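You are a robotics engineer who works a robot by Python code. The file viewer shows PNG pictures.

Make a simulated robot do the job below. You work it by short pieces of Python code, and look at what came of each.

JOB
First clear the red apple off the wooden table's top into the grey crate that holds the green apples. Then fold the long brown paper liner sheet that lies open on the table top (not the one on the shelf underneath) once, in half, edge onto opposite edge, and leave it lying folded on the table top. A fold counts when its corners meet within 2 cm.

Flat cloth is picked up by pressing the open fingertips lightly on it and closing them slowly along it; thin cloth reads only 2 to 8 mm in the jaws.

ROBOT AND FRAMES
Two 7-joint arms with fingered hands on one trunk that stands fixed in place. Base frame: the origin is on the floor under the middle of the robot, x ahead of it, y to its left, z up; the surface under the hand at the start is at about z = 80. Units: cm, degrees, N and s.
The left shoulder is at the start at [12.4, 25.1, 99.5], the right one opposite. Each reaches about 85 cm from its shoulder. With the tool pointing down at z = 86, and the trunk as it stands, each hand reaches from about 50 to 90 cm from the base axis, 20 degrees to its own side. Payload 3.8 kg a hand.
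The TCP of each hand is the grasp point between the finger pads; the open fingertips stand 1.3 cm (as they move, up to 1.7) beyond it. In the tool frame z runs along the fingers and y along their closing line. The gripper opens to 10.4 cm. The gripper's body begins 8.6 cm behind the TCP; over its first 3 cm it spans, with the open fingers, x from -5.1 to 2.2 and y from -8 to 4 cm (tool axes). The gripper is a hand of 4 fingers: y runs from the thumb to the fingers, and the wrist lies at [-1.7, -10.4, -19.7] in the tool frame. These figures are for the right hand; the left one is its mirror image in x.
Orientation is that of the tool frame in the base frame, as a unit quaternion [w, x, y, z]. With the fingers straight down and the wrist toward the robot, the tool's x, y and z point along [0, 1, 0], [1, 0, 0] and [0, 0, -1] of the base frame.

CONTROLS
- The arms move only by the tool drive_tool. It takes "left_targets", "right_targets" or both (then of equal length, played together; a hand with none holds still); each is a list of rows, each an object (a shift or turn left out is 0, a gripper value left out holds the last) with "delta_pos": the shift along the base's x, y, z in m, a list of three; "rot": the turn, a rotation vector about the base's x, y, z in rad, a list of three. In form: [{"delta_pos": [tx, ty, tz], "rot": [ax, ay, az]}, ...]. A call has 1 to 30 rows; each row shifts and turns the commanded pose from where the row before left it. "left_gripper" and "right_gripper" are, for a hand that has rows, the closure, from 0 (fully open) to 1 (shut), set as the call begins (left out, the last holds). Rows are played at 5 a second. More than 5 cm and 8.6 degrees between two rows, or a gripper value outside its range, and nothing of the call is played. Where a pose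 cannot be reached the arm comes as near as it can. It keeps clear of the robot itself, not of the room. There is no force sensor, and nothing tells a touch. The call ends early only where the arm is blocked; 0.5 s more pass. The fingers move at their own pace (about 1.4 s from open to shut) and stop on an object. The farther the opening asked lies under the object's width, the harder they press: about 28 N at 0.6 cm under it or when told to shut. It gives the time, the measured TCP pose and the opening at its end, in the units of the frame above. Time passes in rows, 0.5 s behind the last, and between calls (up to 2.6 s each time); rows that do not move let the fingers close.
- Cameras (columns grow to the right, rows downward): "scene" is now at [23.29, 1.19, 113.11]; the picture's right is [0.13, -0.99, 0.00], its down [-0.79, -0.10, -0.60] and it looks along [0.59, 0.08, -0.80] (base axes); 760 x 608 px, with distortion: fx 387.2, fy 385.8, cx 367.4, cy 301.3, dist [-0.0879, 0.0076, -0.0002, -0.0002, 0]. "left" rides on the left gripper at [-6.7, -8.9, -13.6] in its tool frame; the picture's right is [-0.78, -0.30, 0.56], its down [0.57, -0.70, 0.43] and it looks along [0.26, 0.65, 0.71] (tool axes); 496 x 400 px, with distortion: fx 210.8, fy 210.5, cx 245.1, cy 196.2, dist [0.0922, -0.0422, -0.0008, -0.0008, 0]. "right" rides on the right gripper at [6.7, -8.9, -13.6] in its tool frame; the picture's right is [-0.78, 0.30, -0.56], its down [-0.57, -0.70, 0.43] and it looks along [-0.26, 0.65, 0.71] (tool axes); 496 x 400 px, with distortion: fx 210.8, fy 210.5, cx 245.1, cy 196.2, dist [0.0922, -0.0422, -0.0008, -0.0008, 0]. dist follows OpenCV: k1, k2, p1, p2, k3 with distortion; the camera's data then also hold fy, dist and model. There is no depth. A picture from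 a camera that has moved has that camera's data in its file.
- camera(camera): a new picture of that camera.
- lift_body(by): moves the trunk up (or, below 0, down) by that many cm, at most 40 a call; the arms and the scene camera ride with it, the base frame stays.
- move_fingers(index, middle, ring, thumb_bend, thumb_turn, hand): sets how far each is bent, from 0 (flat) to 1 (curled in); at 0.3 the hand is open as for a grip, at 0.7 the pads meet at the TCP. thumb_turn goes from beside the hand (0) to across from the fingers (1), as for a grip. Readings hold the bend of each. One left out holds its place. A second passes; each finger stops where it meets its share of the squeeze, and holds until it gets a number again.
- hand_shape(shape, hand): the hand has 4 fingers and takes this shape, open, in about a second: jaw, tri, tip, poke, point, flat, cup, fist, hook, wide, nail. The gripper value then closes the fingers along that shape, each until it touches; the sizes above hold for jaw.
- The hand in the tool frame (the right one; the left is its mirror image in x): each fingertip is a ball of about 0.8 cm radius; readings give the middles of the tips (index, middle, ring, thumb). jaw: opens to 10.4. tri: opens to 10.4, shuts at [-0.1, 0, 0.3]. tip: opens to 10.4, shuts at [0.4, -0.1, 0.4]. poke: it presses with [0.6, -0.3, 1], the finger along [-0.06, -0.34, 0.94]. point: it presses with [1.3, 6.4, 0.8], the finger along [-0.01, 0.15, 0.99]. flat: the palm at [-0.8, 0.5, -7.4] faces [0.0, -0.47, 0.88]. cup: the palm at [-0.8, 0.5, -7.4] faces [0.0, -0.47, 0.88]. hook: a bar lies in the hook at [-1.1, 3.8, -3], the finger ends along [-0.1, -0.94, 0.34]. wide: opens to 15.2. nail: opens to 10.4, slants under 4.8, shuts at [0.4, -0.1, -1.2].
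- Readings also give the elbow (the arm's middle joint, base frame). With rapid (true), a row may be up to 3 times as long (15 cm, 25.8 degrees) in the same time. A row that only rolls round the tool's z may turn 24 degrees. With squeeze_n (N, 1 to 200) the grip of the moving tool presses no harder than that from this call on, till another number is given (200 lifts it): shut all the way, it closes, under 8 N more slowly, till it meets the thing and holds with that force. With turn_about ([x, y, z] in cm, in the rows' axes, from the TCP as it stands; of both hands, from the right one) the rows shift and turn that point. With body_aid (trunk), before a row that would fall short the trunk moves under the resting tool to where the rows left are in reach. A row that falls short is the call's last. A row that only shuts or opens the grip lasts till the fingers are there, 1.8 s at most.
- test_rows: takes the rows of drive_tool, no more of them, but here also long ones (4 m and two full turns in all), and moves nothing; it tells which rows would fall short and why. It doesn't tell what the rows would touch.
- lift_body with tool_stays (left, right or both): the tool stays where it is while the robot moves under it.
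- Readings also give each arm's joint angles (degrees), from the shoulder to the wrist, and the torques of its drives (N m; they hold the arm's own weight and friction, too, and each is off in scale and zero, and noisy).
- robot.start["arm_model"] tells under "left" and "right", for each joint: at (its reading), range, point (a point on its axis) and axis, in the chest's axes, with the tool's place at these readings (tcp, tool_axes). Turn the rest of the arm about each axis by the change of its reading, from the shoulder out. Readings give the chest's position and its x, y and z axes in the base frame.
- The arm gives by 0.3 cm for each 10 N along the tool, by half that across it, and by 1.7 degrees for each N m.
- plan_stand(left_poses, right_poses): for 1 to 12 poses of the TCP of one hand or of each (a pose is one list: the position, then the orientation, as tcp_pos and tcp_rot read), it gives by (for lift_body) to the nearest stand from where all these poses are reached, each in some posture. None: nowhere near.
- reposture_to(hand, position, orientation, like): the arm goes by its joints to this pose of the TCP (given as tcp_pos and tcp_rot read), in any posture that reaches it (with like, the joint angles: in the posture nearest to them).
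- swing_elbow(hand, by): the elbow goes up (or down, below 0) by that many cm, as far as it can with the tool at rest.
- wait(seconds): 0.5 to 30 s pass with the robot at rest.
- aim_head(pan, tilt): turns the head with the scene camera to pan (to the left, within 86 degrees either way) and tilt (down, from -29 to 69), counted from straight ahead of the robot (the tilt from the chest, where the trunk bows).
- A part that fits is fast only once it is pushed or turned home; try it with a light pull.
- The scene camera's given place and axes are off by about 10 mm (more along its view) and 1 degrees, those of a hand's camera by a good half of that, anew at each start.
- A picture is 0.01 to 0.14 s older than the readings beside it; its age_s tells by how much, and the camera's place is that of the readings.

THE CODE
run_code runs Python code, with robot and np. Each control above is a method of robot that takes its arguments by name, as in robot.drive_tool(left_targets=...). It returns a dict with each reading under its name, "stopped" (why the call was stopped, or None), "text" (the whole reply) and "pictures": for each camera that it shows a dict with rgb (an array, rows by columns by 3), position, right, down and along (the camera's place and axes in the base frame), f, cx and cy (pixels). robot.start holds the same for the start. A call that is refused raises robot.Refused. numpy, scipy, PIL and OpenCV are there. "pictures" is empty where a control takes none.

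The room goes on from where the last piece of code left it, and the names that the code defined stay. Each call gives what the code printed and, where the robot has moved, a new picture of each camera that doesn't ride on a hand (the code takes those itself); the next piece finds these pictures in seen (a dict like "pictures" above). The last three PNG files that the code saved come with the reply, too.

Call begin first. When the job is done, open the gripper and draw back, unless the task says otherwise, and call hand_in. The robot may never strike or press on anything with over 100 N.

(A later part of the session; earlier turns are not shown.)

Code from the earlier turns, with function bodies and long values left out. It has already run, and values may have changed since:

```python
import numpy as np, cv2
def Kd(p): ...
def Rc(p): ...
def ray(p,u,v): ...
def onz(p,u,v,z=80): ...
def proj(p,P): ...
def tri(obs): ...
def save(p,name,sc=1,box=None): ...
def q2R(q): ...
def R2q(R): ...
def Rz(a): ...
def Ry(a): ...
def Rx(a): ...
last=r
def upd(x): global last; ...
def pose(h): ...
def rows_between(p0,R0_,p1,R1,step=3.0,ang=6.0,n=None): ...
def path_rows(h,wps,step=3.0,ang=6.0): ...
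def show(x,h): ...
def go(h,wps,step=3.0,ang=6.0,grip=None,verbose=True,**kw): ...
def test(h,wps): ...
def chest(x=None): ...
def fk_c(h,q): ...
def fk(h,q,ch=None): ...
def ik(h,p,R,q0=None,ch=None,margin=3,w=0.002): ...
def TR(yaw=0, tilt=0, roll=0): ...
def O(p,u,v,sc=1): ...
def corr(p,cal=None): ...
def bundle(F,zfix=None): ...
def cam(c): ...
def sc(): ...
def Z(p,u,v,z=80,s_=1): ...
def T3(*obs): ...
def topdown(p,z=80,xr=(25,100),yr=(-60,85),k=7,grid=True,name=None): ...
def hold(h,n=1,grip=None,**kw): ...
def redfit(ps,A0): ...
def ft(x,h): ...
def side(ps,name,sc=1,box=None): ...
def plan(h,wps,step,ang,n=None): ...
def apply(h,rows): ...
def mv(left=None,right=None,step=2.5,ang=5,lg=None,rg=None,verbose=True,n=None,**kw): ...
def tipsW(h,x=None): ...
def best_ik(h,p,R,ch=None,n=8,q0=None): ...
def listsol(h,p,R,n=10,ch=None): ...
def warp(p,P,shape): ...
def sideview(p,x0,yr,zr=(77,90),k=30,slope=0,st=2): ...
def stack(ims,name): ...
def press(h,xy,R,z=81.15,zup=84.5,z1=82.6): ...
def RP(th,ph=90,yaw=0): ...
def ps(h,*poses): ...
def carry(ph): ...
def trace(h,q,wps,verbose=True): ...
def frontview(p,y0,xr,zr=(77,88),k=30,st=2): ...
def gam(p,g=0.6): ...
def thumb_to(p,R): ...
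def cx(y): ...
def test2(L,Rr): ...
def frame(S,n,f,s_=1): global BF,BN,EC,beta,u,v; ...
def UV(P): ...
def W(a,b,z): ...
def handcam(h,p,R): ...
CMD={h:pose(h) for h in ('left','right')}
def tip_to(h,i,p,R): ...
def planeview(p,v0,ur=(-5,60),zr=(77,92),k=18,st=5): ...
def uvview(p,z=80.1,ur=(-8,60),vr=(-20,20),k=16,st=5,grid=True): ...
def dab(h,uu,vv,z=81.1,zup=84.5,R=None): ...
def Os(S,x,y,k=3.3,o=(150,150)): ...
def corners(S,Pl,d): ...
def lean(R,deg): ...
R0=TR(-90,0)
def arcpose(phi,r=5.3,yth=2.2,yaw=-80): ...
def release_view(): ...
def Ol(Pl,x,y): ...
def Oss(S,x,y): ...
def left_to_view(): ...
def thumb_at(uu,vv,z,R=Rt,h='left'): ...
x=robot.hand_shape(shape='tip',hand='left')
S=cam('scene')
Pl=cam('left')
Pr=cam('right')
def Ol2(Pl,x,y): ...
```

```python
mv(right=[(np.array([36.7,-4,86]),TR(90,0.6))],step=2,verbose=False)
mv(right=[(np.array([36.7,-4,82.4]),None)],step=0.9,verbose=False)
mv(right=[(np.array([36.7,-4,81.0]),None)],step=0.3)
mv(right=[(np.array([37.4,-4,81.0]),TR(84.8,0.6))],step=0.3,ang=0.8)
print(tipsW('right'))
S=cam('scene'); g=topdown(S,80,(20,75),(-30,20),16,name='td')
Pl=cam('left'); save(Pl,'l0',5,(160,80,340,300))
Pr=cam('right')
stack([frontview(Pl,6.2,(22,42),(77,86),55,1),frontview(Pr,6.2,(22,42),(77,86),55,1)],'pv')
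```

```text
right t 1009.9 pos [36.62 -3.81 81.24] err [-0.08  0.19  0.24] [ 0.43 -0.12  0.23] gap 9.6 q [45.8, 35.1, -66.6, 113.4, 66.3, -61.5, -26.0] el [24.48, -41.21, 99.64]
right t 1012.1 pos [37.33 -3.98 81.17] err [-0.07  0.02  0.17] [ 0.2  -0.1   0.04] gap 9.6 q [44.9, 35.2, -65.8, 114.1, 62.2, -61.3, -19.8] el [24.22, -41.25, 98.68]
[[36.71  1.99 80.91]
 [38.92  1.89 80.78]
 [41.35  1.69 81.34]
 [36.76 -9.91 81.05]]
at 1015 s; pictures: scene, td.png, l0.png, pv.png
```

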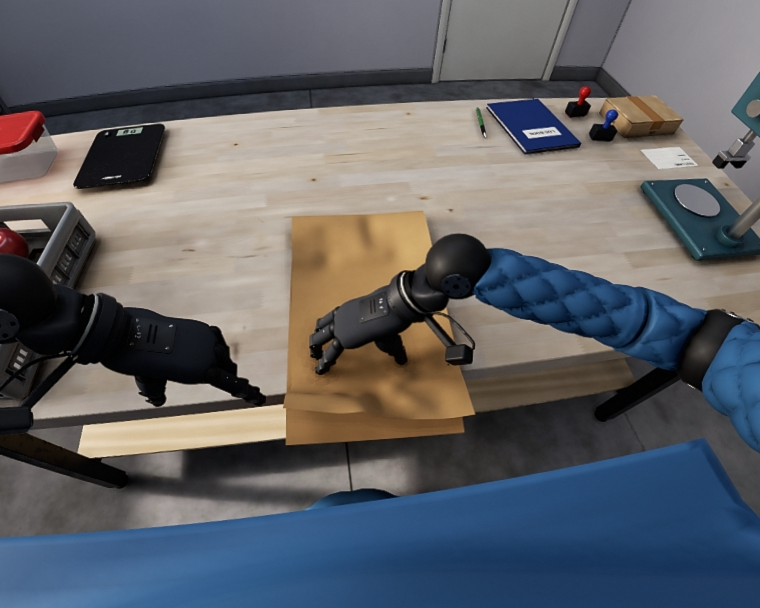

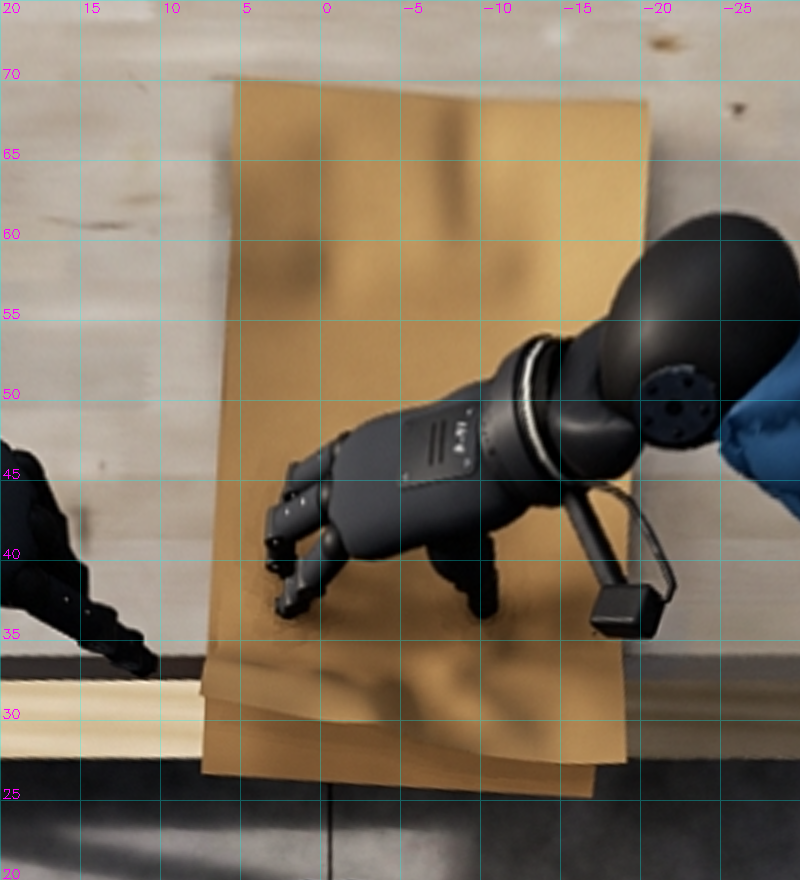

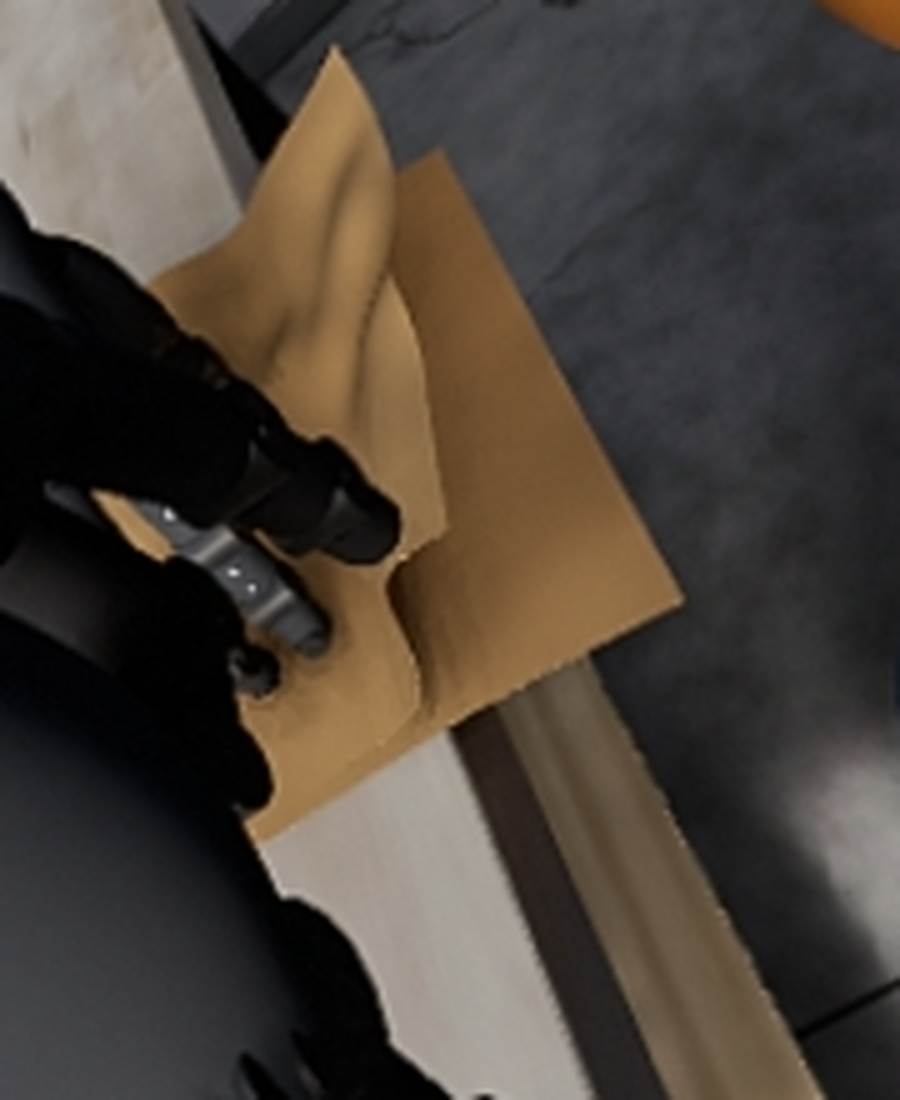

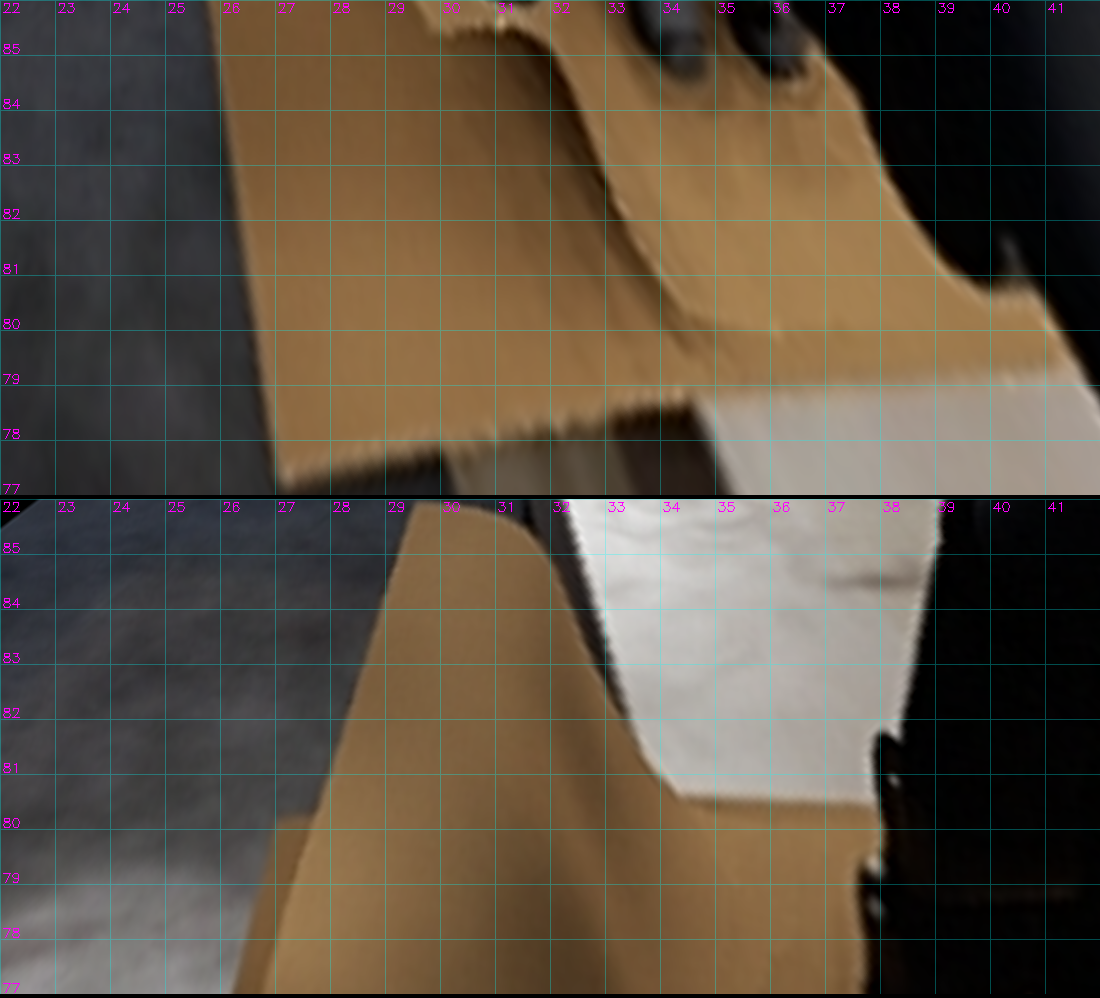

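```python
def tp(xx,zz,yth,ln,yaw=-84.4):
    R=lean(TR(yaw,0),ln); th=np.array([0.03,-6.0,0.1])
    return (np.array([xx,yth,zz])-R@th,R)
print(last['left_fingertips'])
yth=2.6
pre=[(np.array([28.5,6,89.5]),R0),tp(30.5,89.5,yth,12),tp(32.3,88,yth,22)]
path=[tp(32.3,85.8,yth,26),tp(31.9,84.3,yth,28),tp(31.2,82.8,yth,28),tp(30.7,81.0,yth,28),tp(30.7,79.6,yth,29),tp(31.3,78.2,yth,31),tp(32.0,77.4,yth,33),tp(32.6,77.0,yth,34)]
t=test('left',pre+path)
if 'every row' in t['text']:
    mv(left=pre[:2],step=1.5,ang=3)
    mv(left=pre[2:],step=0.8,ang=2)
    print(tipsW('left'))
    S=cam('scene'); save(S,'s0',3,(200,200,620,520))
    Pl=cam('left'); Pr=cam('right'); side([Pl,Pr],'l0',1.7)
```

```text
[[-1.17, 5.77, 0.25], [1.16, -0.39, -4.51], [3.0, -0.76, -5.45], [-0.01, -6.02, 0.07]]
left hand would fall short: row 2, 3, 4, 5, 6, 7, 8, 9, 10, 11 (row 2: the arm would meet the robot's body; short by 0.9 cm and 1.0 degrees; another posture of the arm reaches the last pose; with body_aid the robot looks for a place from which the rows are in reach)
left fingertips at the last pose, as now bent (base frame): [[32.7, -9.4, 76.7], [31.3, -3.0, 81.7], [32.4, -2.5, 83.4], [32.6, 2.5, 76.9]]
at 1017 s; pictures: scene
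```

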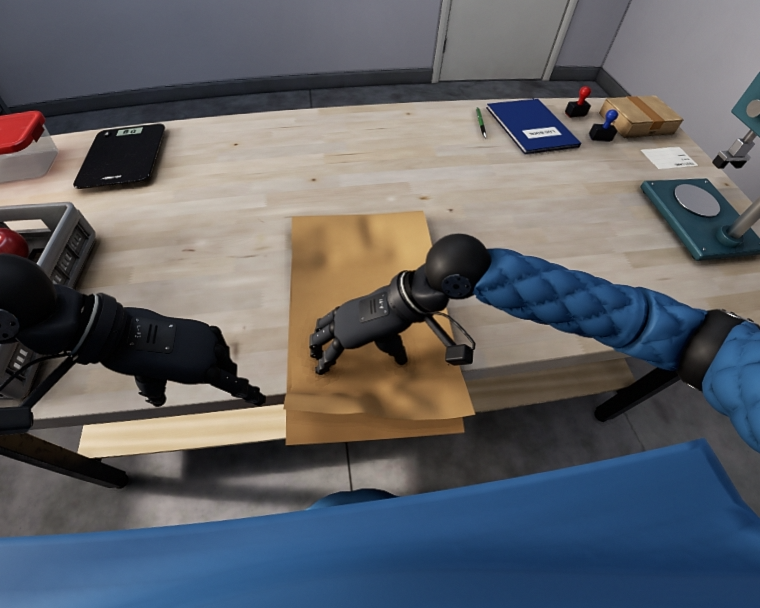

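```python
import io,contextlib
def tq(h,wps):
    with contextlib.redirect_stdout(io.StringIO()):
        t=test(h,wps)
    return t['text'].split('\n')[0]
for (xx,zz) in [(30.5,89.5),(31.0,87.5),(32.3,86),(31.2,82.8),(30.7,81),(31.3,78.2),(32.6,77)]:
    for ln in (0,8,16,24,32):
        r=tq('left',[(np.array([28.5,6,89.5]),R0),tp(xx,zz,yth,ln)])
        print(xx,zz,ln,'OK' if 'every' in r else r[30:130])
```

```text
30.5 89.5 0 OK
30.5 89.5 8 OK
30.5 89.5 16 w 2 (row 2: the arm would meet the robot's body; short by 2.3 cm and 4.0 degrees; the last pose is i
30.5 89.5 24 w 2 (row 2: the arm would meet the robot's body; short by 3.8 cm and 9.0 degrees; the last pose is i
30.5 89.5 32 w 2 (row 2: the arm would meet the robot's body; short by 4.7 cm and 15.0 degrees; the last pose is 
31.0 87.5 0 OK
31.0 87.5 8 OK
31.0 87.5 16 w 2 (row 2: the arm would meet the robot's body; short by 0.6 cm and 1.0 degrees; the last pose is i
31.0 87.5 24 w 2 (row 2: the arm would meet the robot's body; short by 3.1 cm and 8.0 degrees; the last pose is i
31.0 87.5 32 w 2 (row 2: the arm would meet the robot's body; short by 4.2 cm and 13.0 degrees; the last pose is 
32.3 86 0 OK
32.3 86 8 OK
32.3 86 16 OK
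32.3 86 24 OK
32.3 86 32 OK
31.2 82.8 0 OK
31.2 82.8 8 OK
31.2 82.8 16 OK
31.2 82.8 24 OK
31.2 82.8 32 w 2 (row 2: the arm would meet the robot's body; short by 0.4 cm and 1.0 degrees; the last pose is i
30.7 81 0 OK
30.7 81 8 OK
30.7 81 16 OK
30.7 81 24 OK
30.7 81 32 OK
31.3 78.2 0 OK
31.3 78.2 8 OK
31.3 78.2 16 OK
31.3 78.2 24 OK
31.3 78.2 32 OK
32.6 77 0 OK
32.6 77 8 OK
32.6 77 16 OK
32.6 77 24 OK
32.6 77 32 OK
at 1033 s; pictures: scene
```

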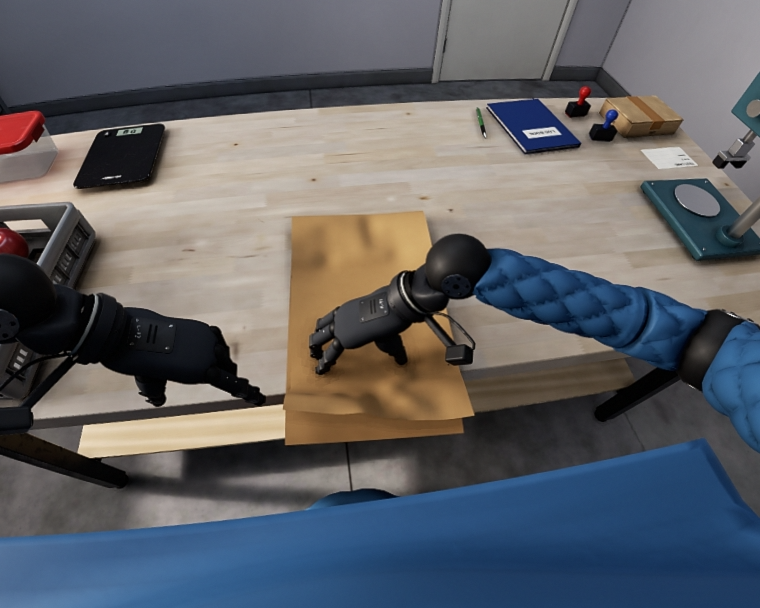

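```python
pre=[(np.array([28.5,6,89.3]),R0),tp(30.0,88.7,yth,6),tp(31.2,87.3,yth,12)]
path=[tp(31.8,86,yth,18),tp(31.8,84.4,yth,22),tp(31.2,82.8,yth,22),tp(30.7,81.1,yth,24),tp(30.7,79.6,yth,25),tp(31.3,78.2,yth,28),tp(32.0,77.4,yth,30),tp(32.6,77.0,yth,30)]
r=tq('left',pre+path); print(r)
if 'every row' in r:
    mv(left=pre[:2],step=1.5,ang=3)
    mv(left=pre[2:]+path[:4],step=0.6,ang=2)
    print(tipsW('left'),tipsW('right'))
    S=cam('scene'); save(S,'s0',3,(200,200,620,520))
    Pl=cam('left'); Pr=cam('right'); side([Pl,Pr],'l0',1.7)
```

```text
every row is in reach
left t 1039.2 pos [30.48 -3.38 88.99] err [-0.06 -0.01  0.13] [ 0.06 -0.08  0.15] gap 9.16 q [54.6, 24.6, -76.0, 130.3, 45.5, -72.8, 9.1] el [28.85, 36.08, 100.64]
left t 1043.2 pos [31.09 -3.51 81.43] err [-0.08 -0.14  0.01] [0.12 0.08 0.05] gap 9.16 q [44.7, 26.4, -87.6, 128.5, 12.2, -65.7, 7.5] el [24.66, 36.65, 96.41]
[[30.65 -9.37 80.95]
 [30.28 -3.02 86.01]
 [31.54 -2.47 87.59]
 [30.57  2.48 81.14]] [[36.61  1.93 80.89]
 [38.83  1.83 80.75]
 [41.25  1.64 81.32]
 [36.7  -9.97 81.05]]
at 1046 s; pictures: scene, s0.png, l0.png
```

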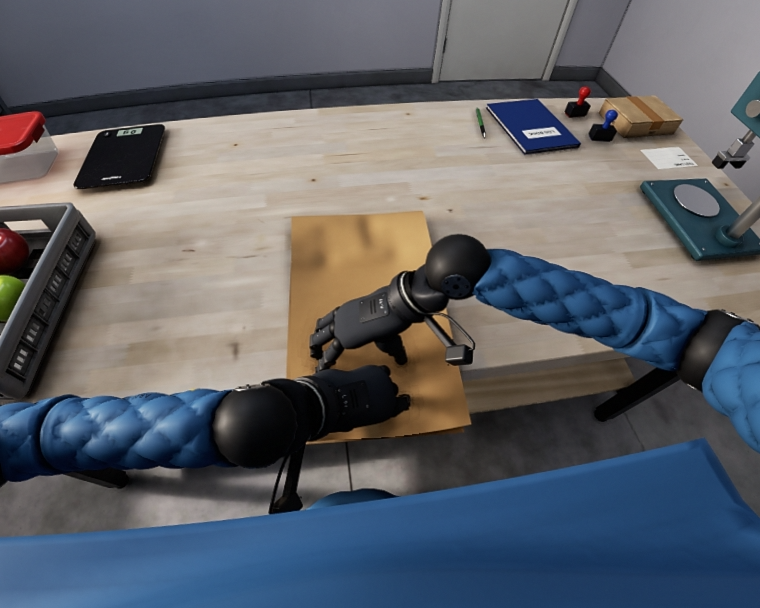

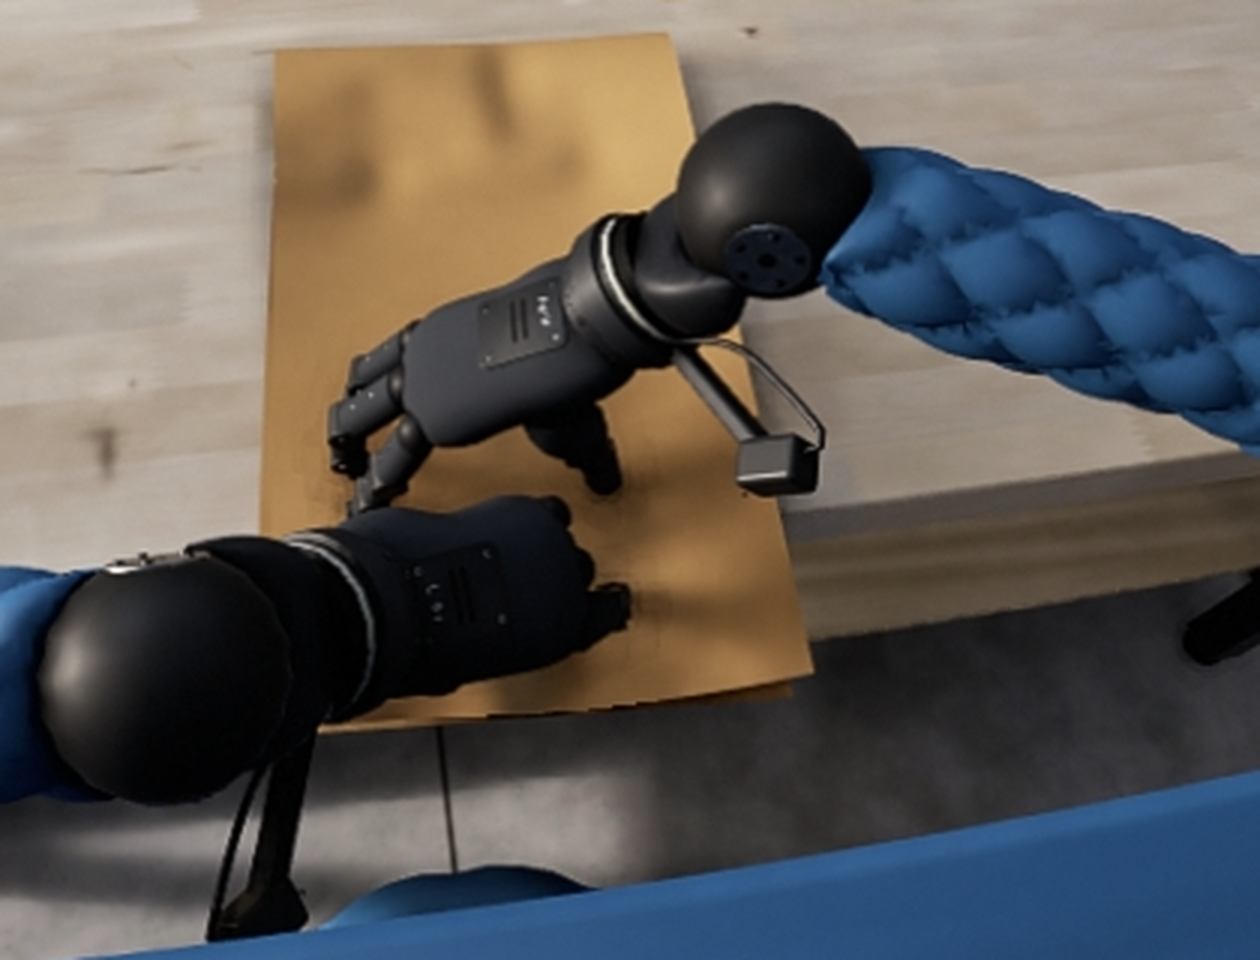

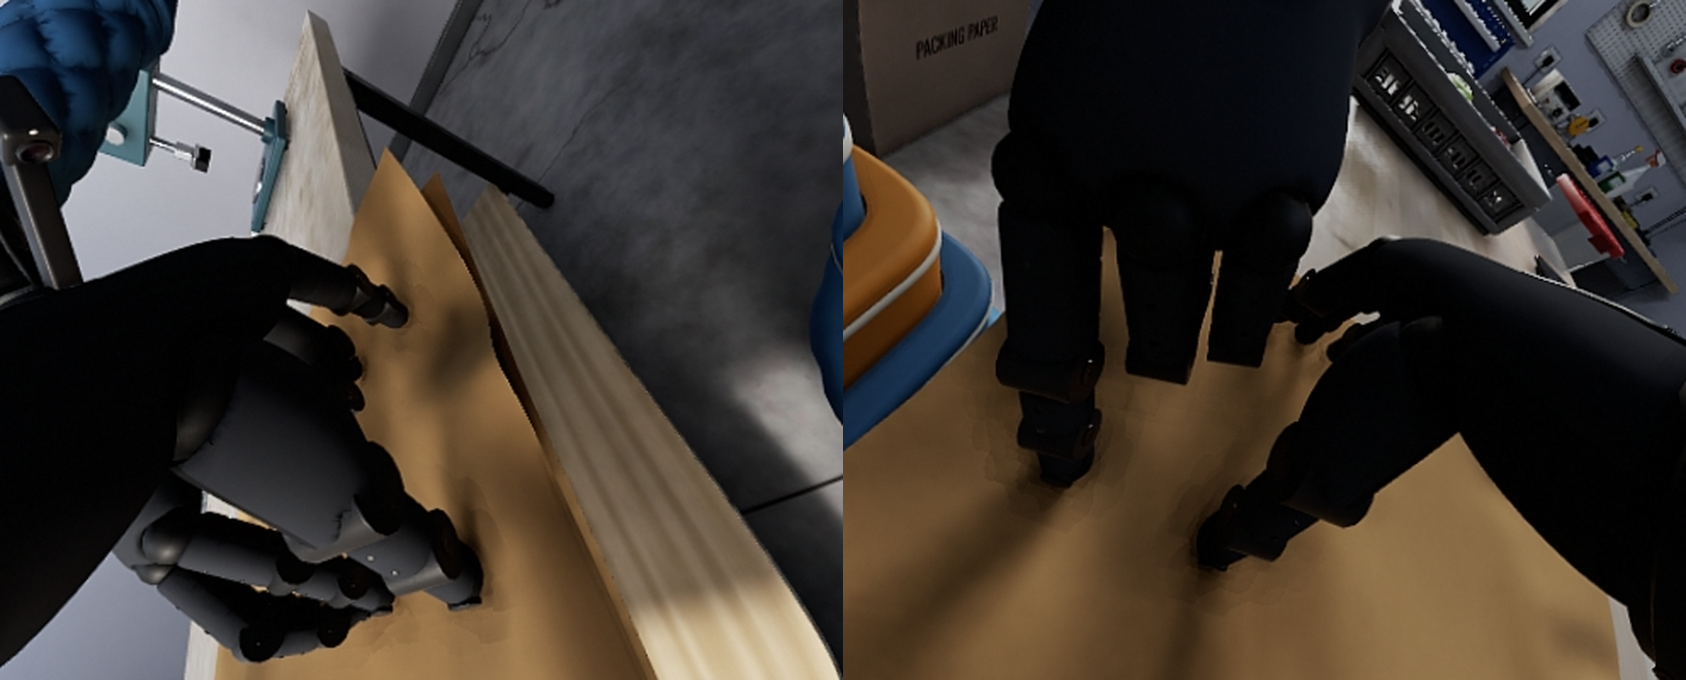

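```python
mv(left=path[4:7],step=0.5,ang=2)
print(tipsW('left'))
x=robot.wait(seconds=2); upd(x)
Pl1=cam('left'); Pr1=cam('right'); side([Pl1,Pr1],'l1',1.7)
def back_and_view(path,pre):
    mv(left=[p for p in path[::-1]]+[pre[2],pre[1]],step=0.9,ang=3,verbose=False)
    mv(left=[pre[0],(np.array([31,15,90]),R0)],step=1.8,ang=3)
back_and_view(path[:6],pre)
S=cam('scene'); save(S,'s0',3,(200,200,620,520))
Pl=cam('left'); save(Pl,'l0',5,(160,80,340,300))
Pr=cam('right')
```

```text
left t 1050.1 pos [32.32 -3.55 77.91] err [-0.11 -0.18  0.15] [-0.17 -0.05  0.05] gap 8.78 q [40.3, 26.9, -89.7, 122.6, 0.6, -58.8, 7.0] el [22.56, 37.23, 94.94]
[[31.97 -9.31 77.33]
 [31.03 -3.04 82.37]
 [32.11 -2.48 84.08]
 [31.76  2.41 77.42]]
left t 1062.7 pos [31.   14.92 89.93] err [ 0.   -0.08 -0.07] [ 0.23 -0.11 -0.  ] gap 9.81 q [54.1, 61.8, -66.4, 136.3, 81.2, -59.4, -23.7] el [19.7, 52.04, 109.0]
at 1063 s; pictures: scene, l1.png, s0.png, l0.png
```

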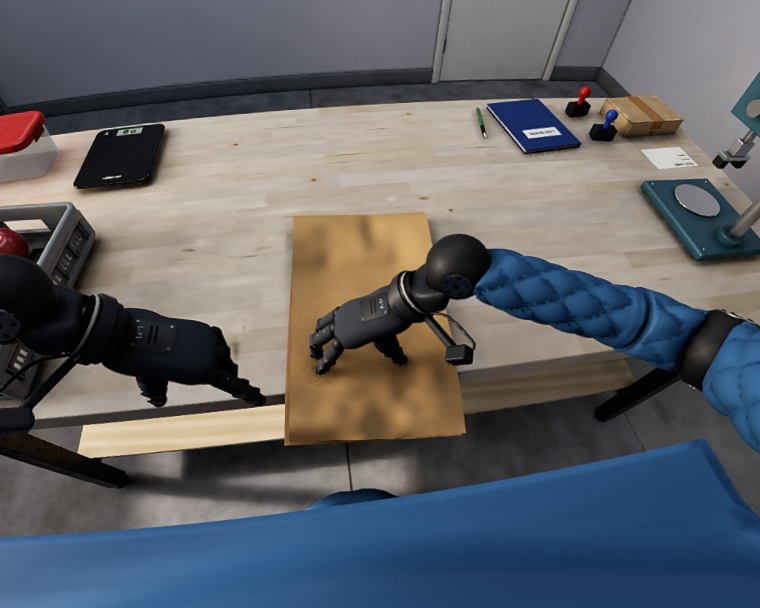

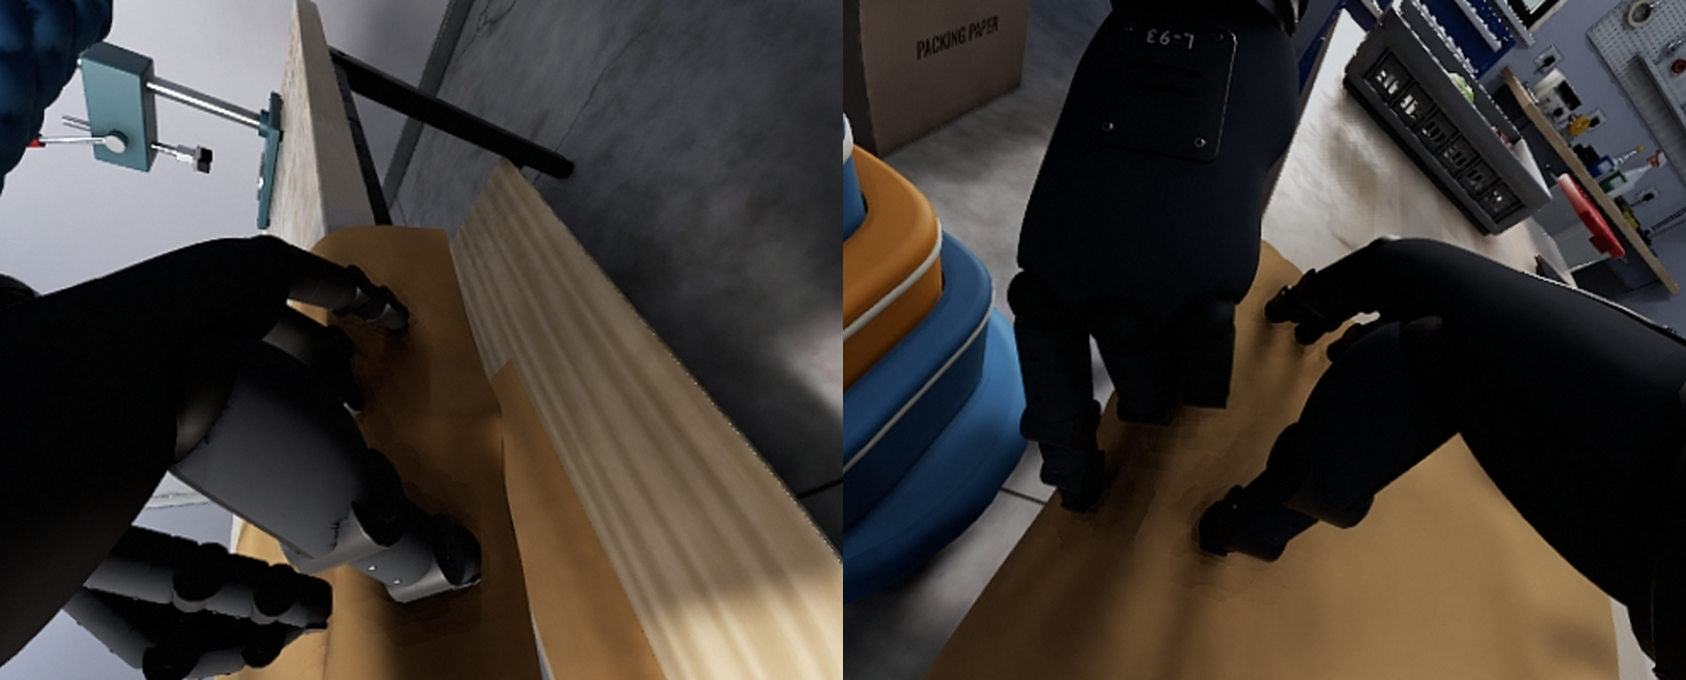

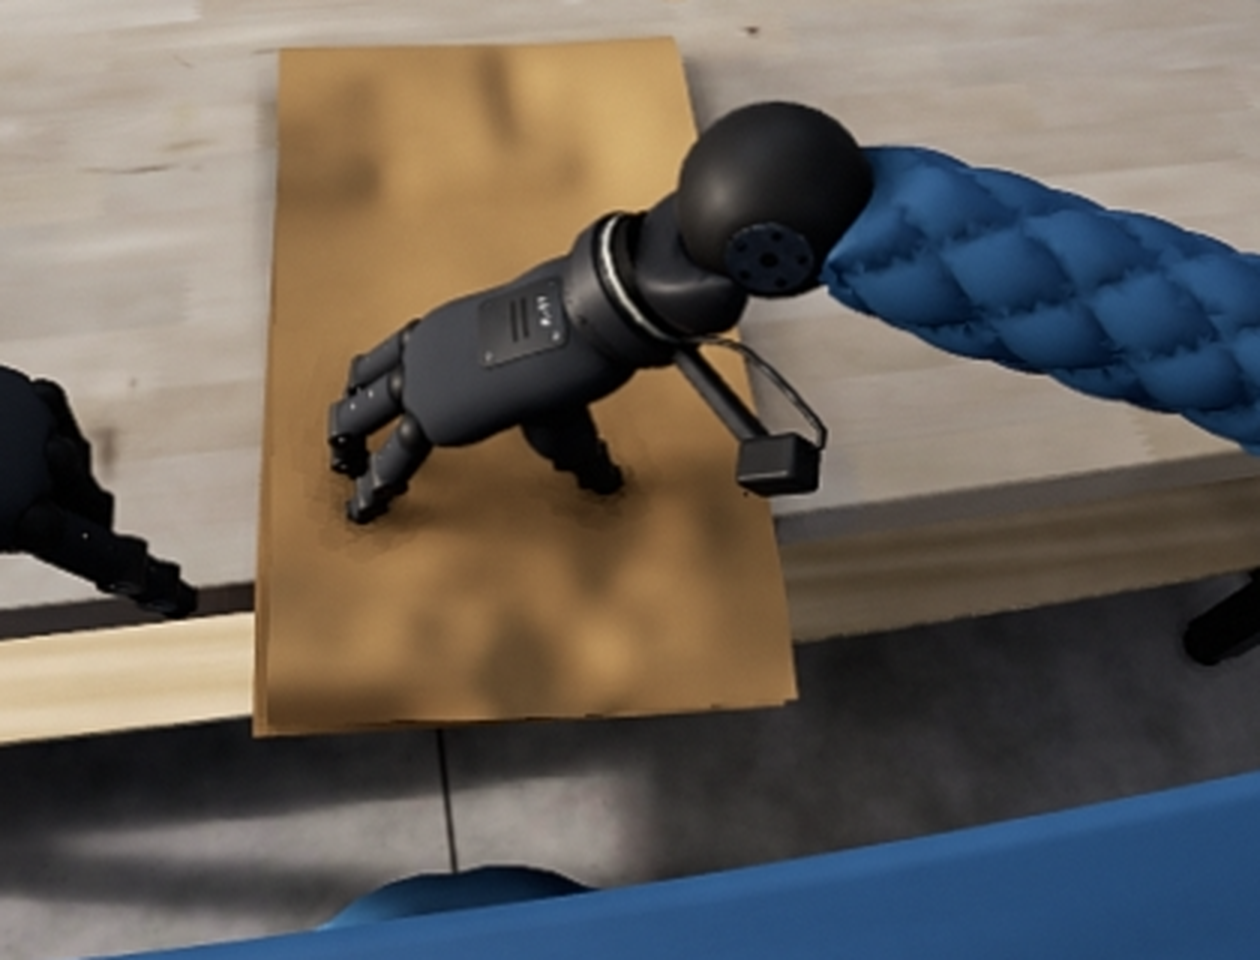

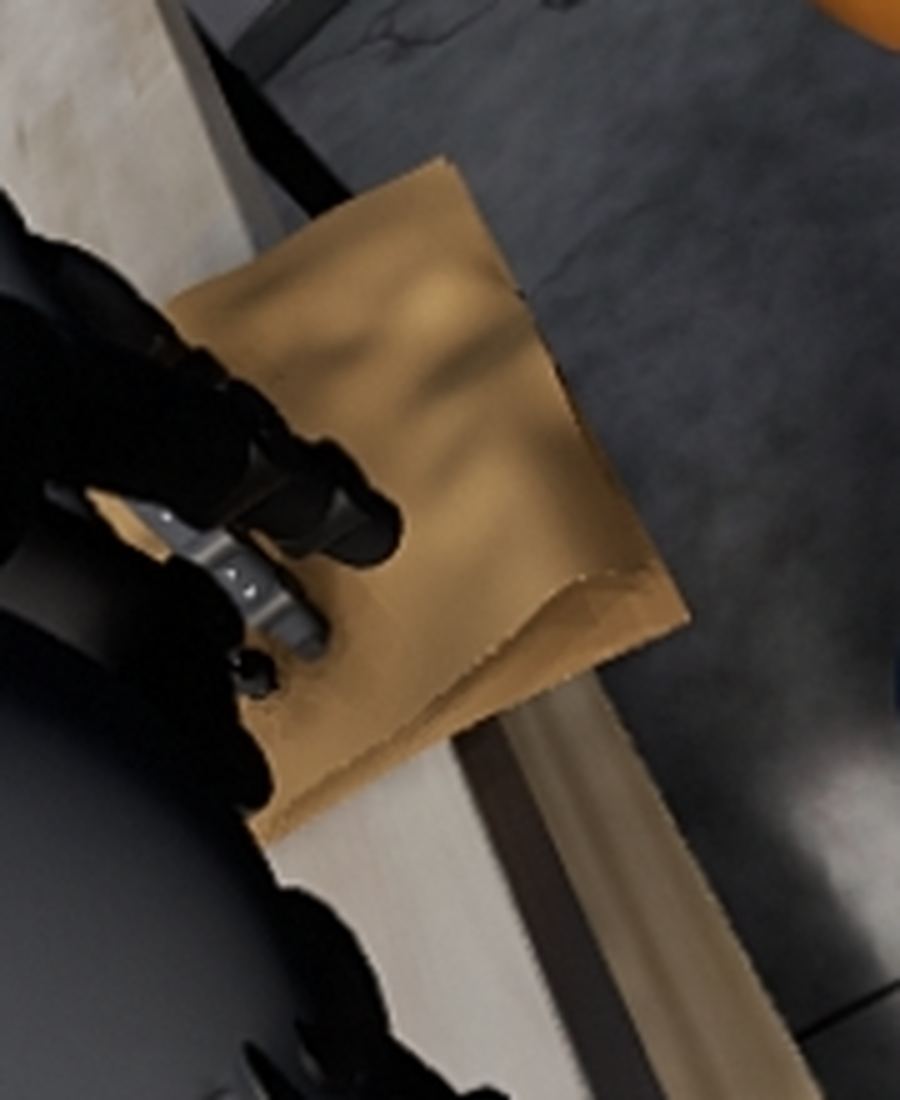

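```python
print(last['right_bend'],last['right_finger_gap'],tipsW('right'))
mv(right=[(np.array([37.4,-4,82.4]),None)],step=0.3,verbose=False)
mv(right=[(np.array([37.6,-4,86]),None)],step=1.2,verbose=False)
mv(right=[(np.array([46,-6,88]),TR(98,0.8))],step=2)
x=robot.wait(seconds=3); upd(x)
print(last['right_bend'],last['right_finger_gap'])
S=cam('scene'); save(S,'s0',3,(200,200,620,520))
Pl=cam('left'); save(Pl,'l0',5,(160,80,340,300))
Pr=cam('right'); save(Pr,'r0',2.5)
```

```text
[0.3, 0.3, 0.3, 0.17, 0.97] 9.97 [[ 36.59   1.9   80.91]
 [ 38.83   1.78  80.82]
 [ 41.23   1.6   81.34]
 [ 36.7  -10.01  80.97]]
right t 1066.5 pos [45.92 -6.02 88.24] err [-0.08 -0.02  0.24] [ 0.34  0.08 -0.2 ] gap 9.97 q [58.6, 30.4, -60.1, 96.7, 85.6, -73.1, -44.5] el [29.71, -39.14, 103.34]
[0.3, 0.3, 0.3, 0.17, 0.97] 9.97
at 1069 s; pictures: scene, s0.png, l0.png, r0.png
```

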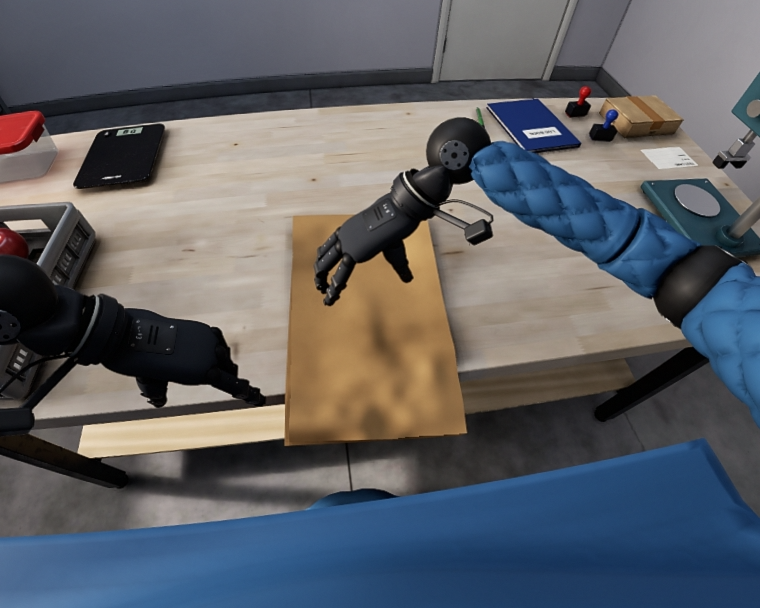

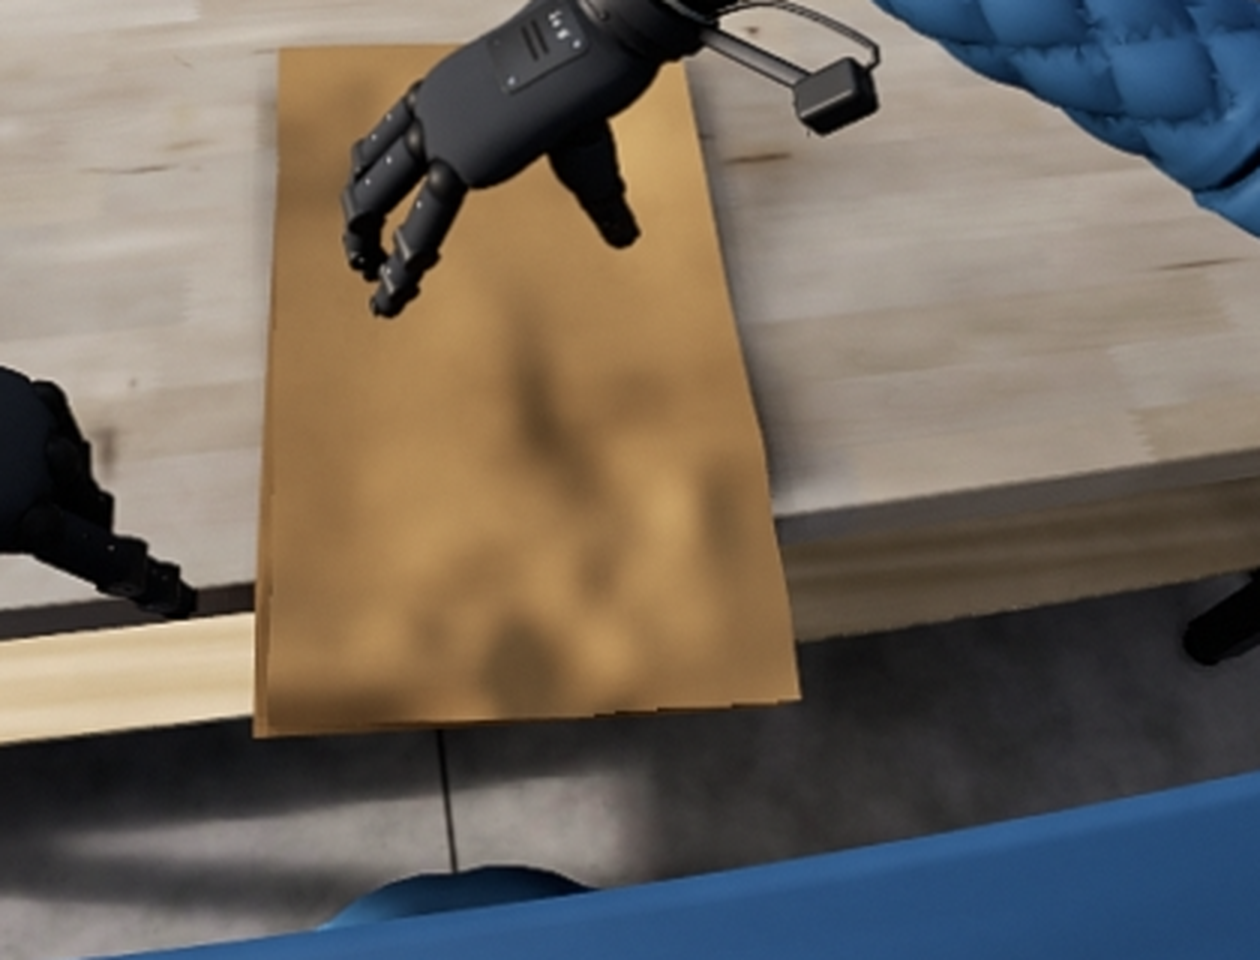

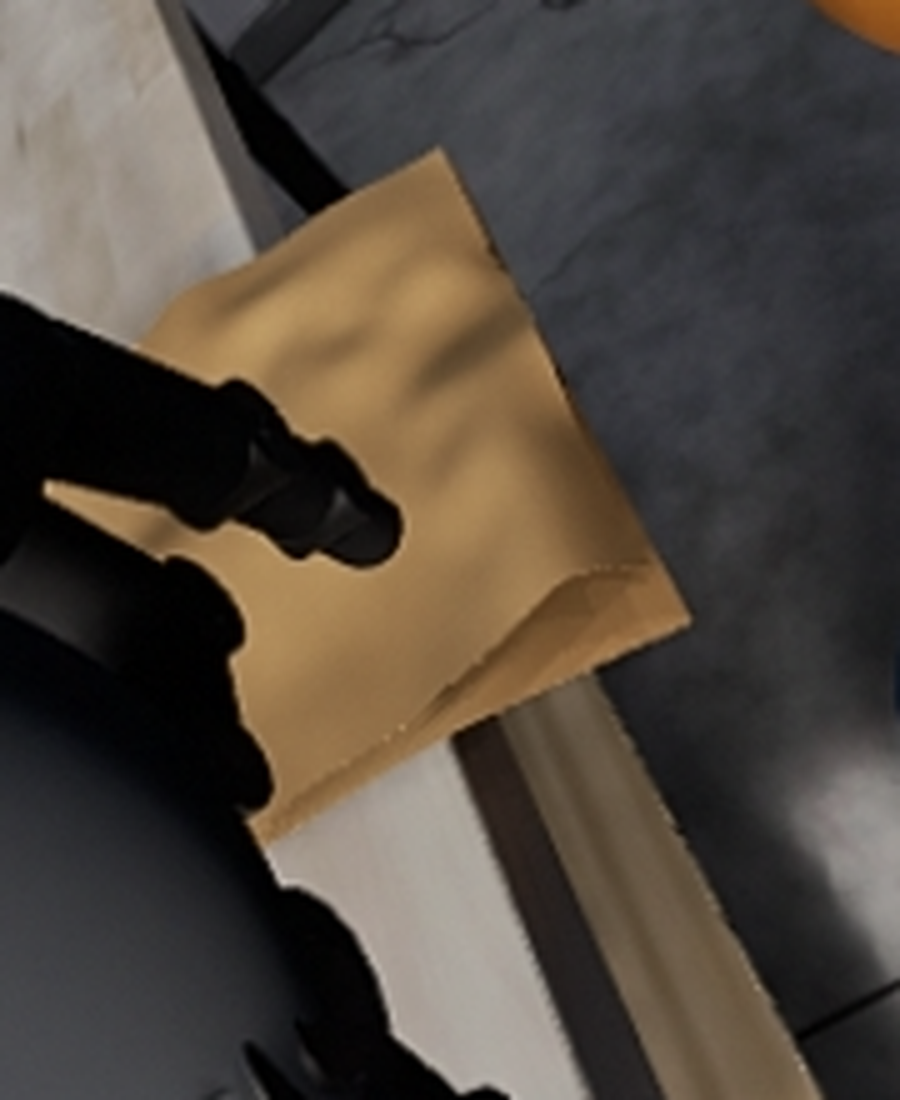

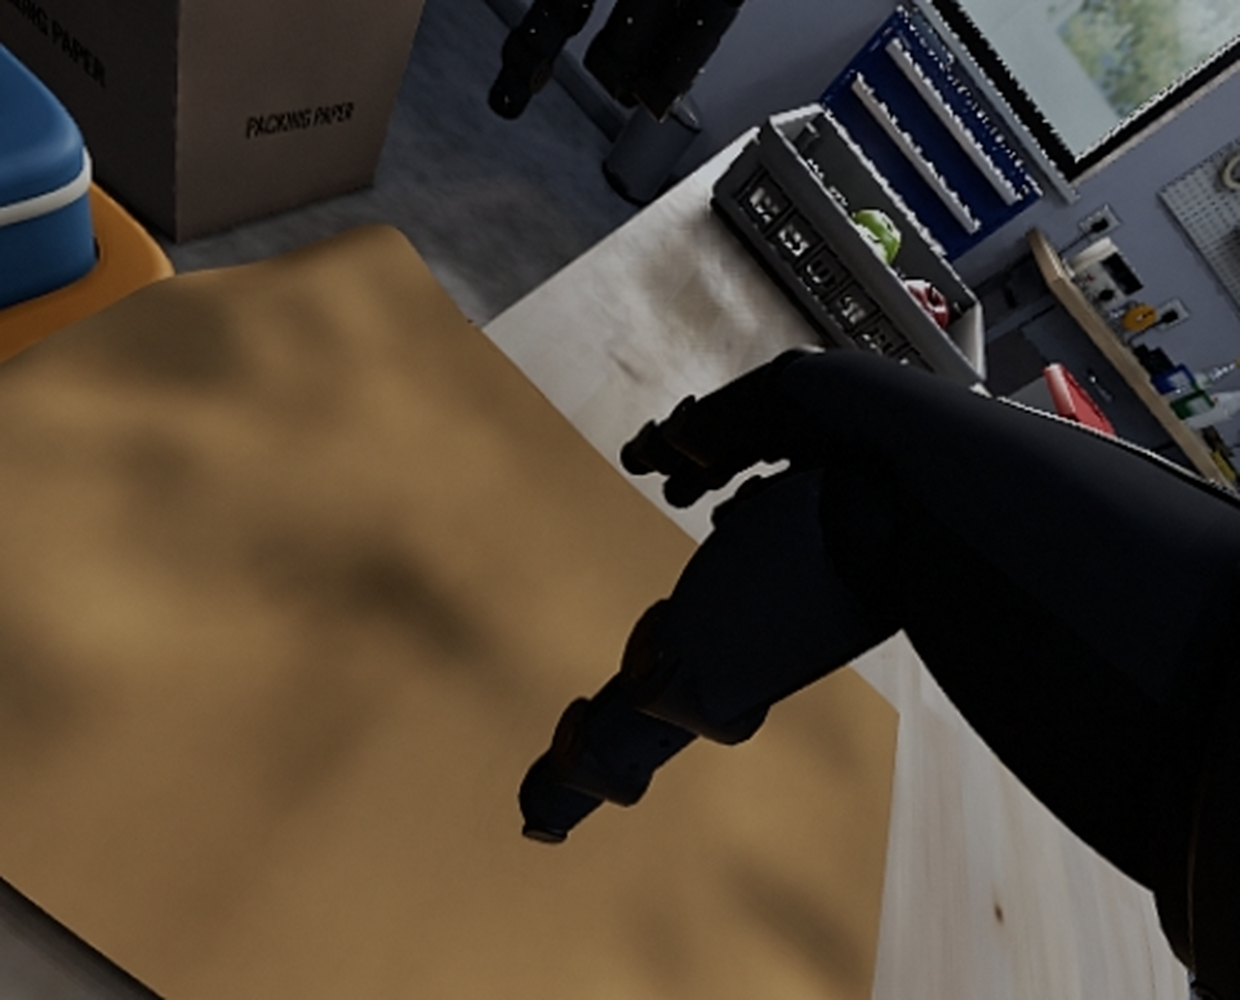

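```python
mv(left=[(np.array([42,18,98]),TR(-80,8)),(np.array([52,22,101]),TR(-62,22))],lg=0.0,verbose=False)
x=robot.hand_shape(shape='jaw',hand='left'); upd(x)
x=robot.hand_shape(shape='jaw',hand='right'); upd(x)
x=robot.wait(seconds=2); upd(x); print(x['right_bend'],x['right_fingertips'])
mv(right=[(np.array([48.5,-6,86]),TR(92,0.8))],step=2,verbose=False)
mv(right=[(np.array([48.5,-6,82.4]),None)],step=0.8,verbose=False)
mv(right=[(np.array([48.5,-6,81.03]),None)],step=0.3)
S1=cam('scene')
mv(right=[(np.array([55,-7,81.03]),TR(89,0.8))],step=0.5,ang=1.5,verbose=False)
mv(right=[(np.array([61,-10,81.03]),TR(65,0.8))],step=0.6,ang=1.5)
print(tipsW('right'))
S=cam('scene'); side([S1,S],'s1',2.2,(230,130,560,470))
```

```text
[0.3, 0.3, 0.3, 0.17, 0.97] [[1.16, 5.89, 0.34], [-1.09, 5.97, 0.44], [-3.49, 6.01, -0.08], [-0.03, -5.96, 0.12]]
right t 1079.7 pos [48.35 -5.87 81.18] err [-0.15  0.13  0.15] [0.11 0.1  0.29] gap 9.97 q [53.7, 27.3, -61.4, 86.5, 81.0, -66.2, -48.7] el [28.91, -37.7, 101.09]
right t 1086.9 pos [60.93 -9.96 81.27] err [-0.07  0.04  0.24] [ 0.09 -0.2   0.4 ] gap 9.97 q [59.7, 22.4, -58.6, 64.9, 76.5, -57.4, -38.7] el [31.47, -34.93, 103.22]
[[ 62.33  -4.12  81.03]
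 [ 64.41  -4.98  80.93]
 [ 66.6   -5.95  81.46]
 [ 58.48 -15.39  81.05]]
at 1087 s; pictures: scene, s1.png
```

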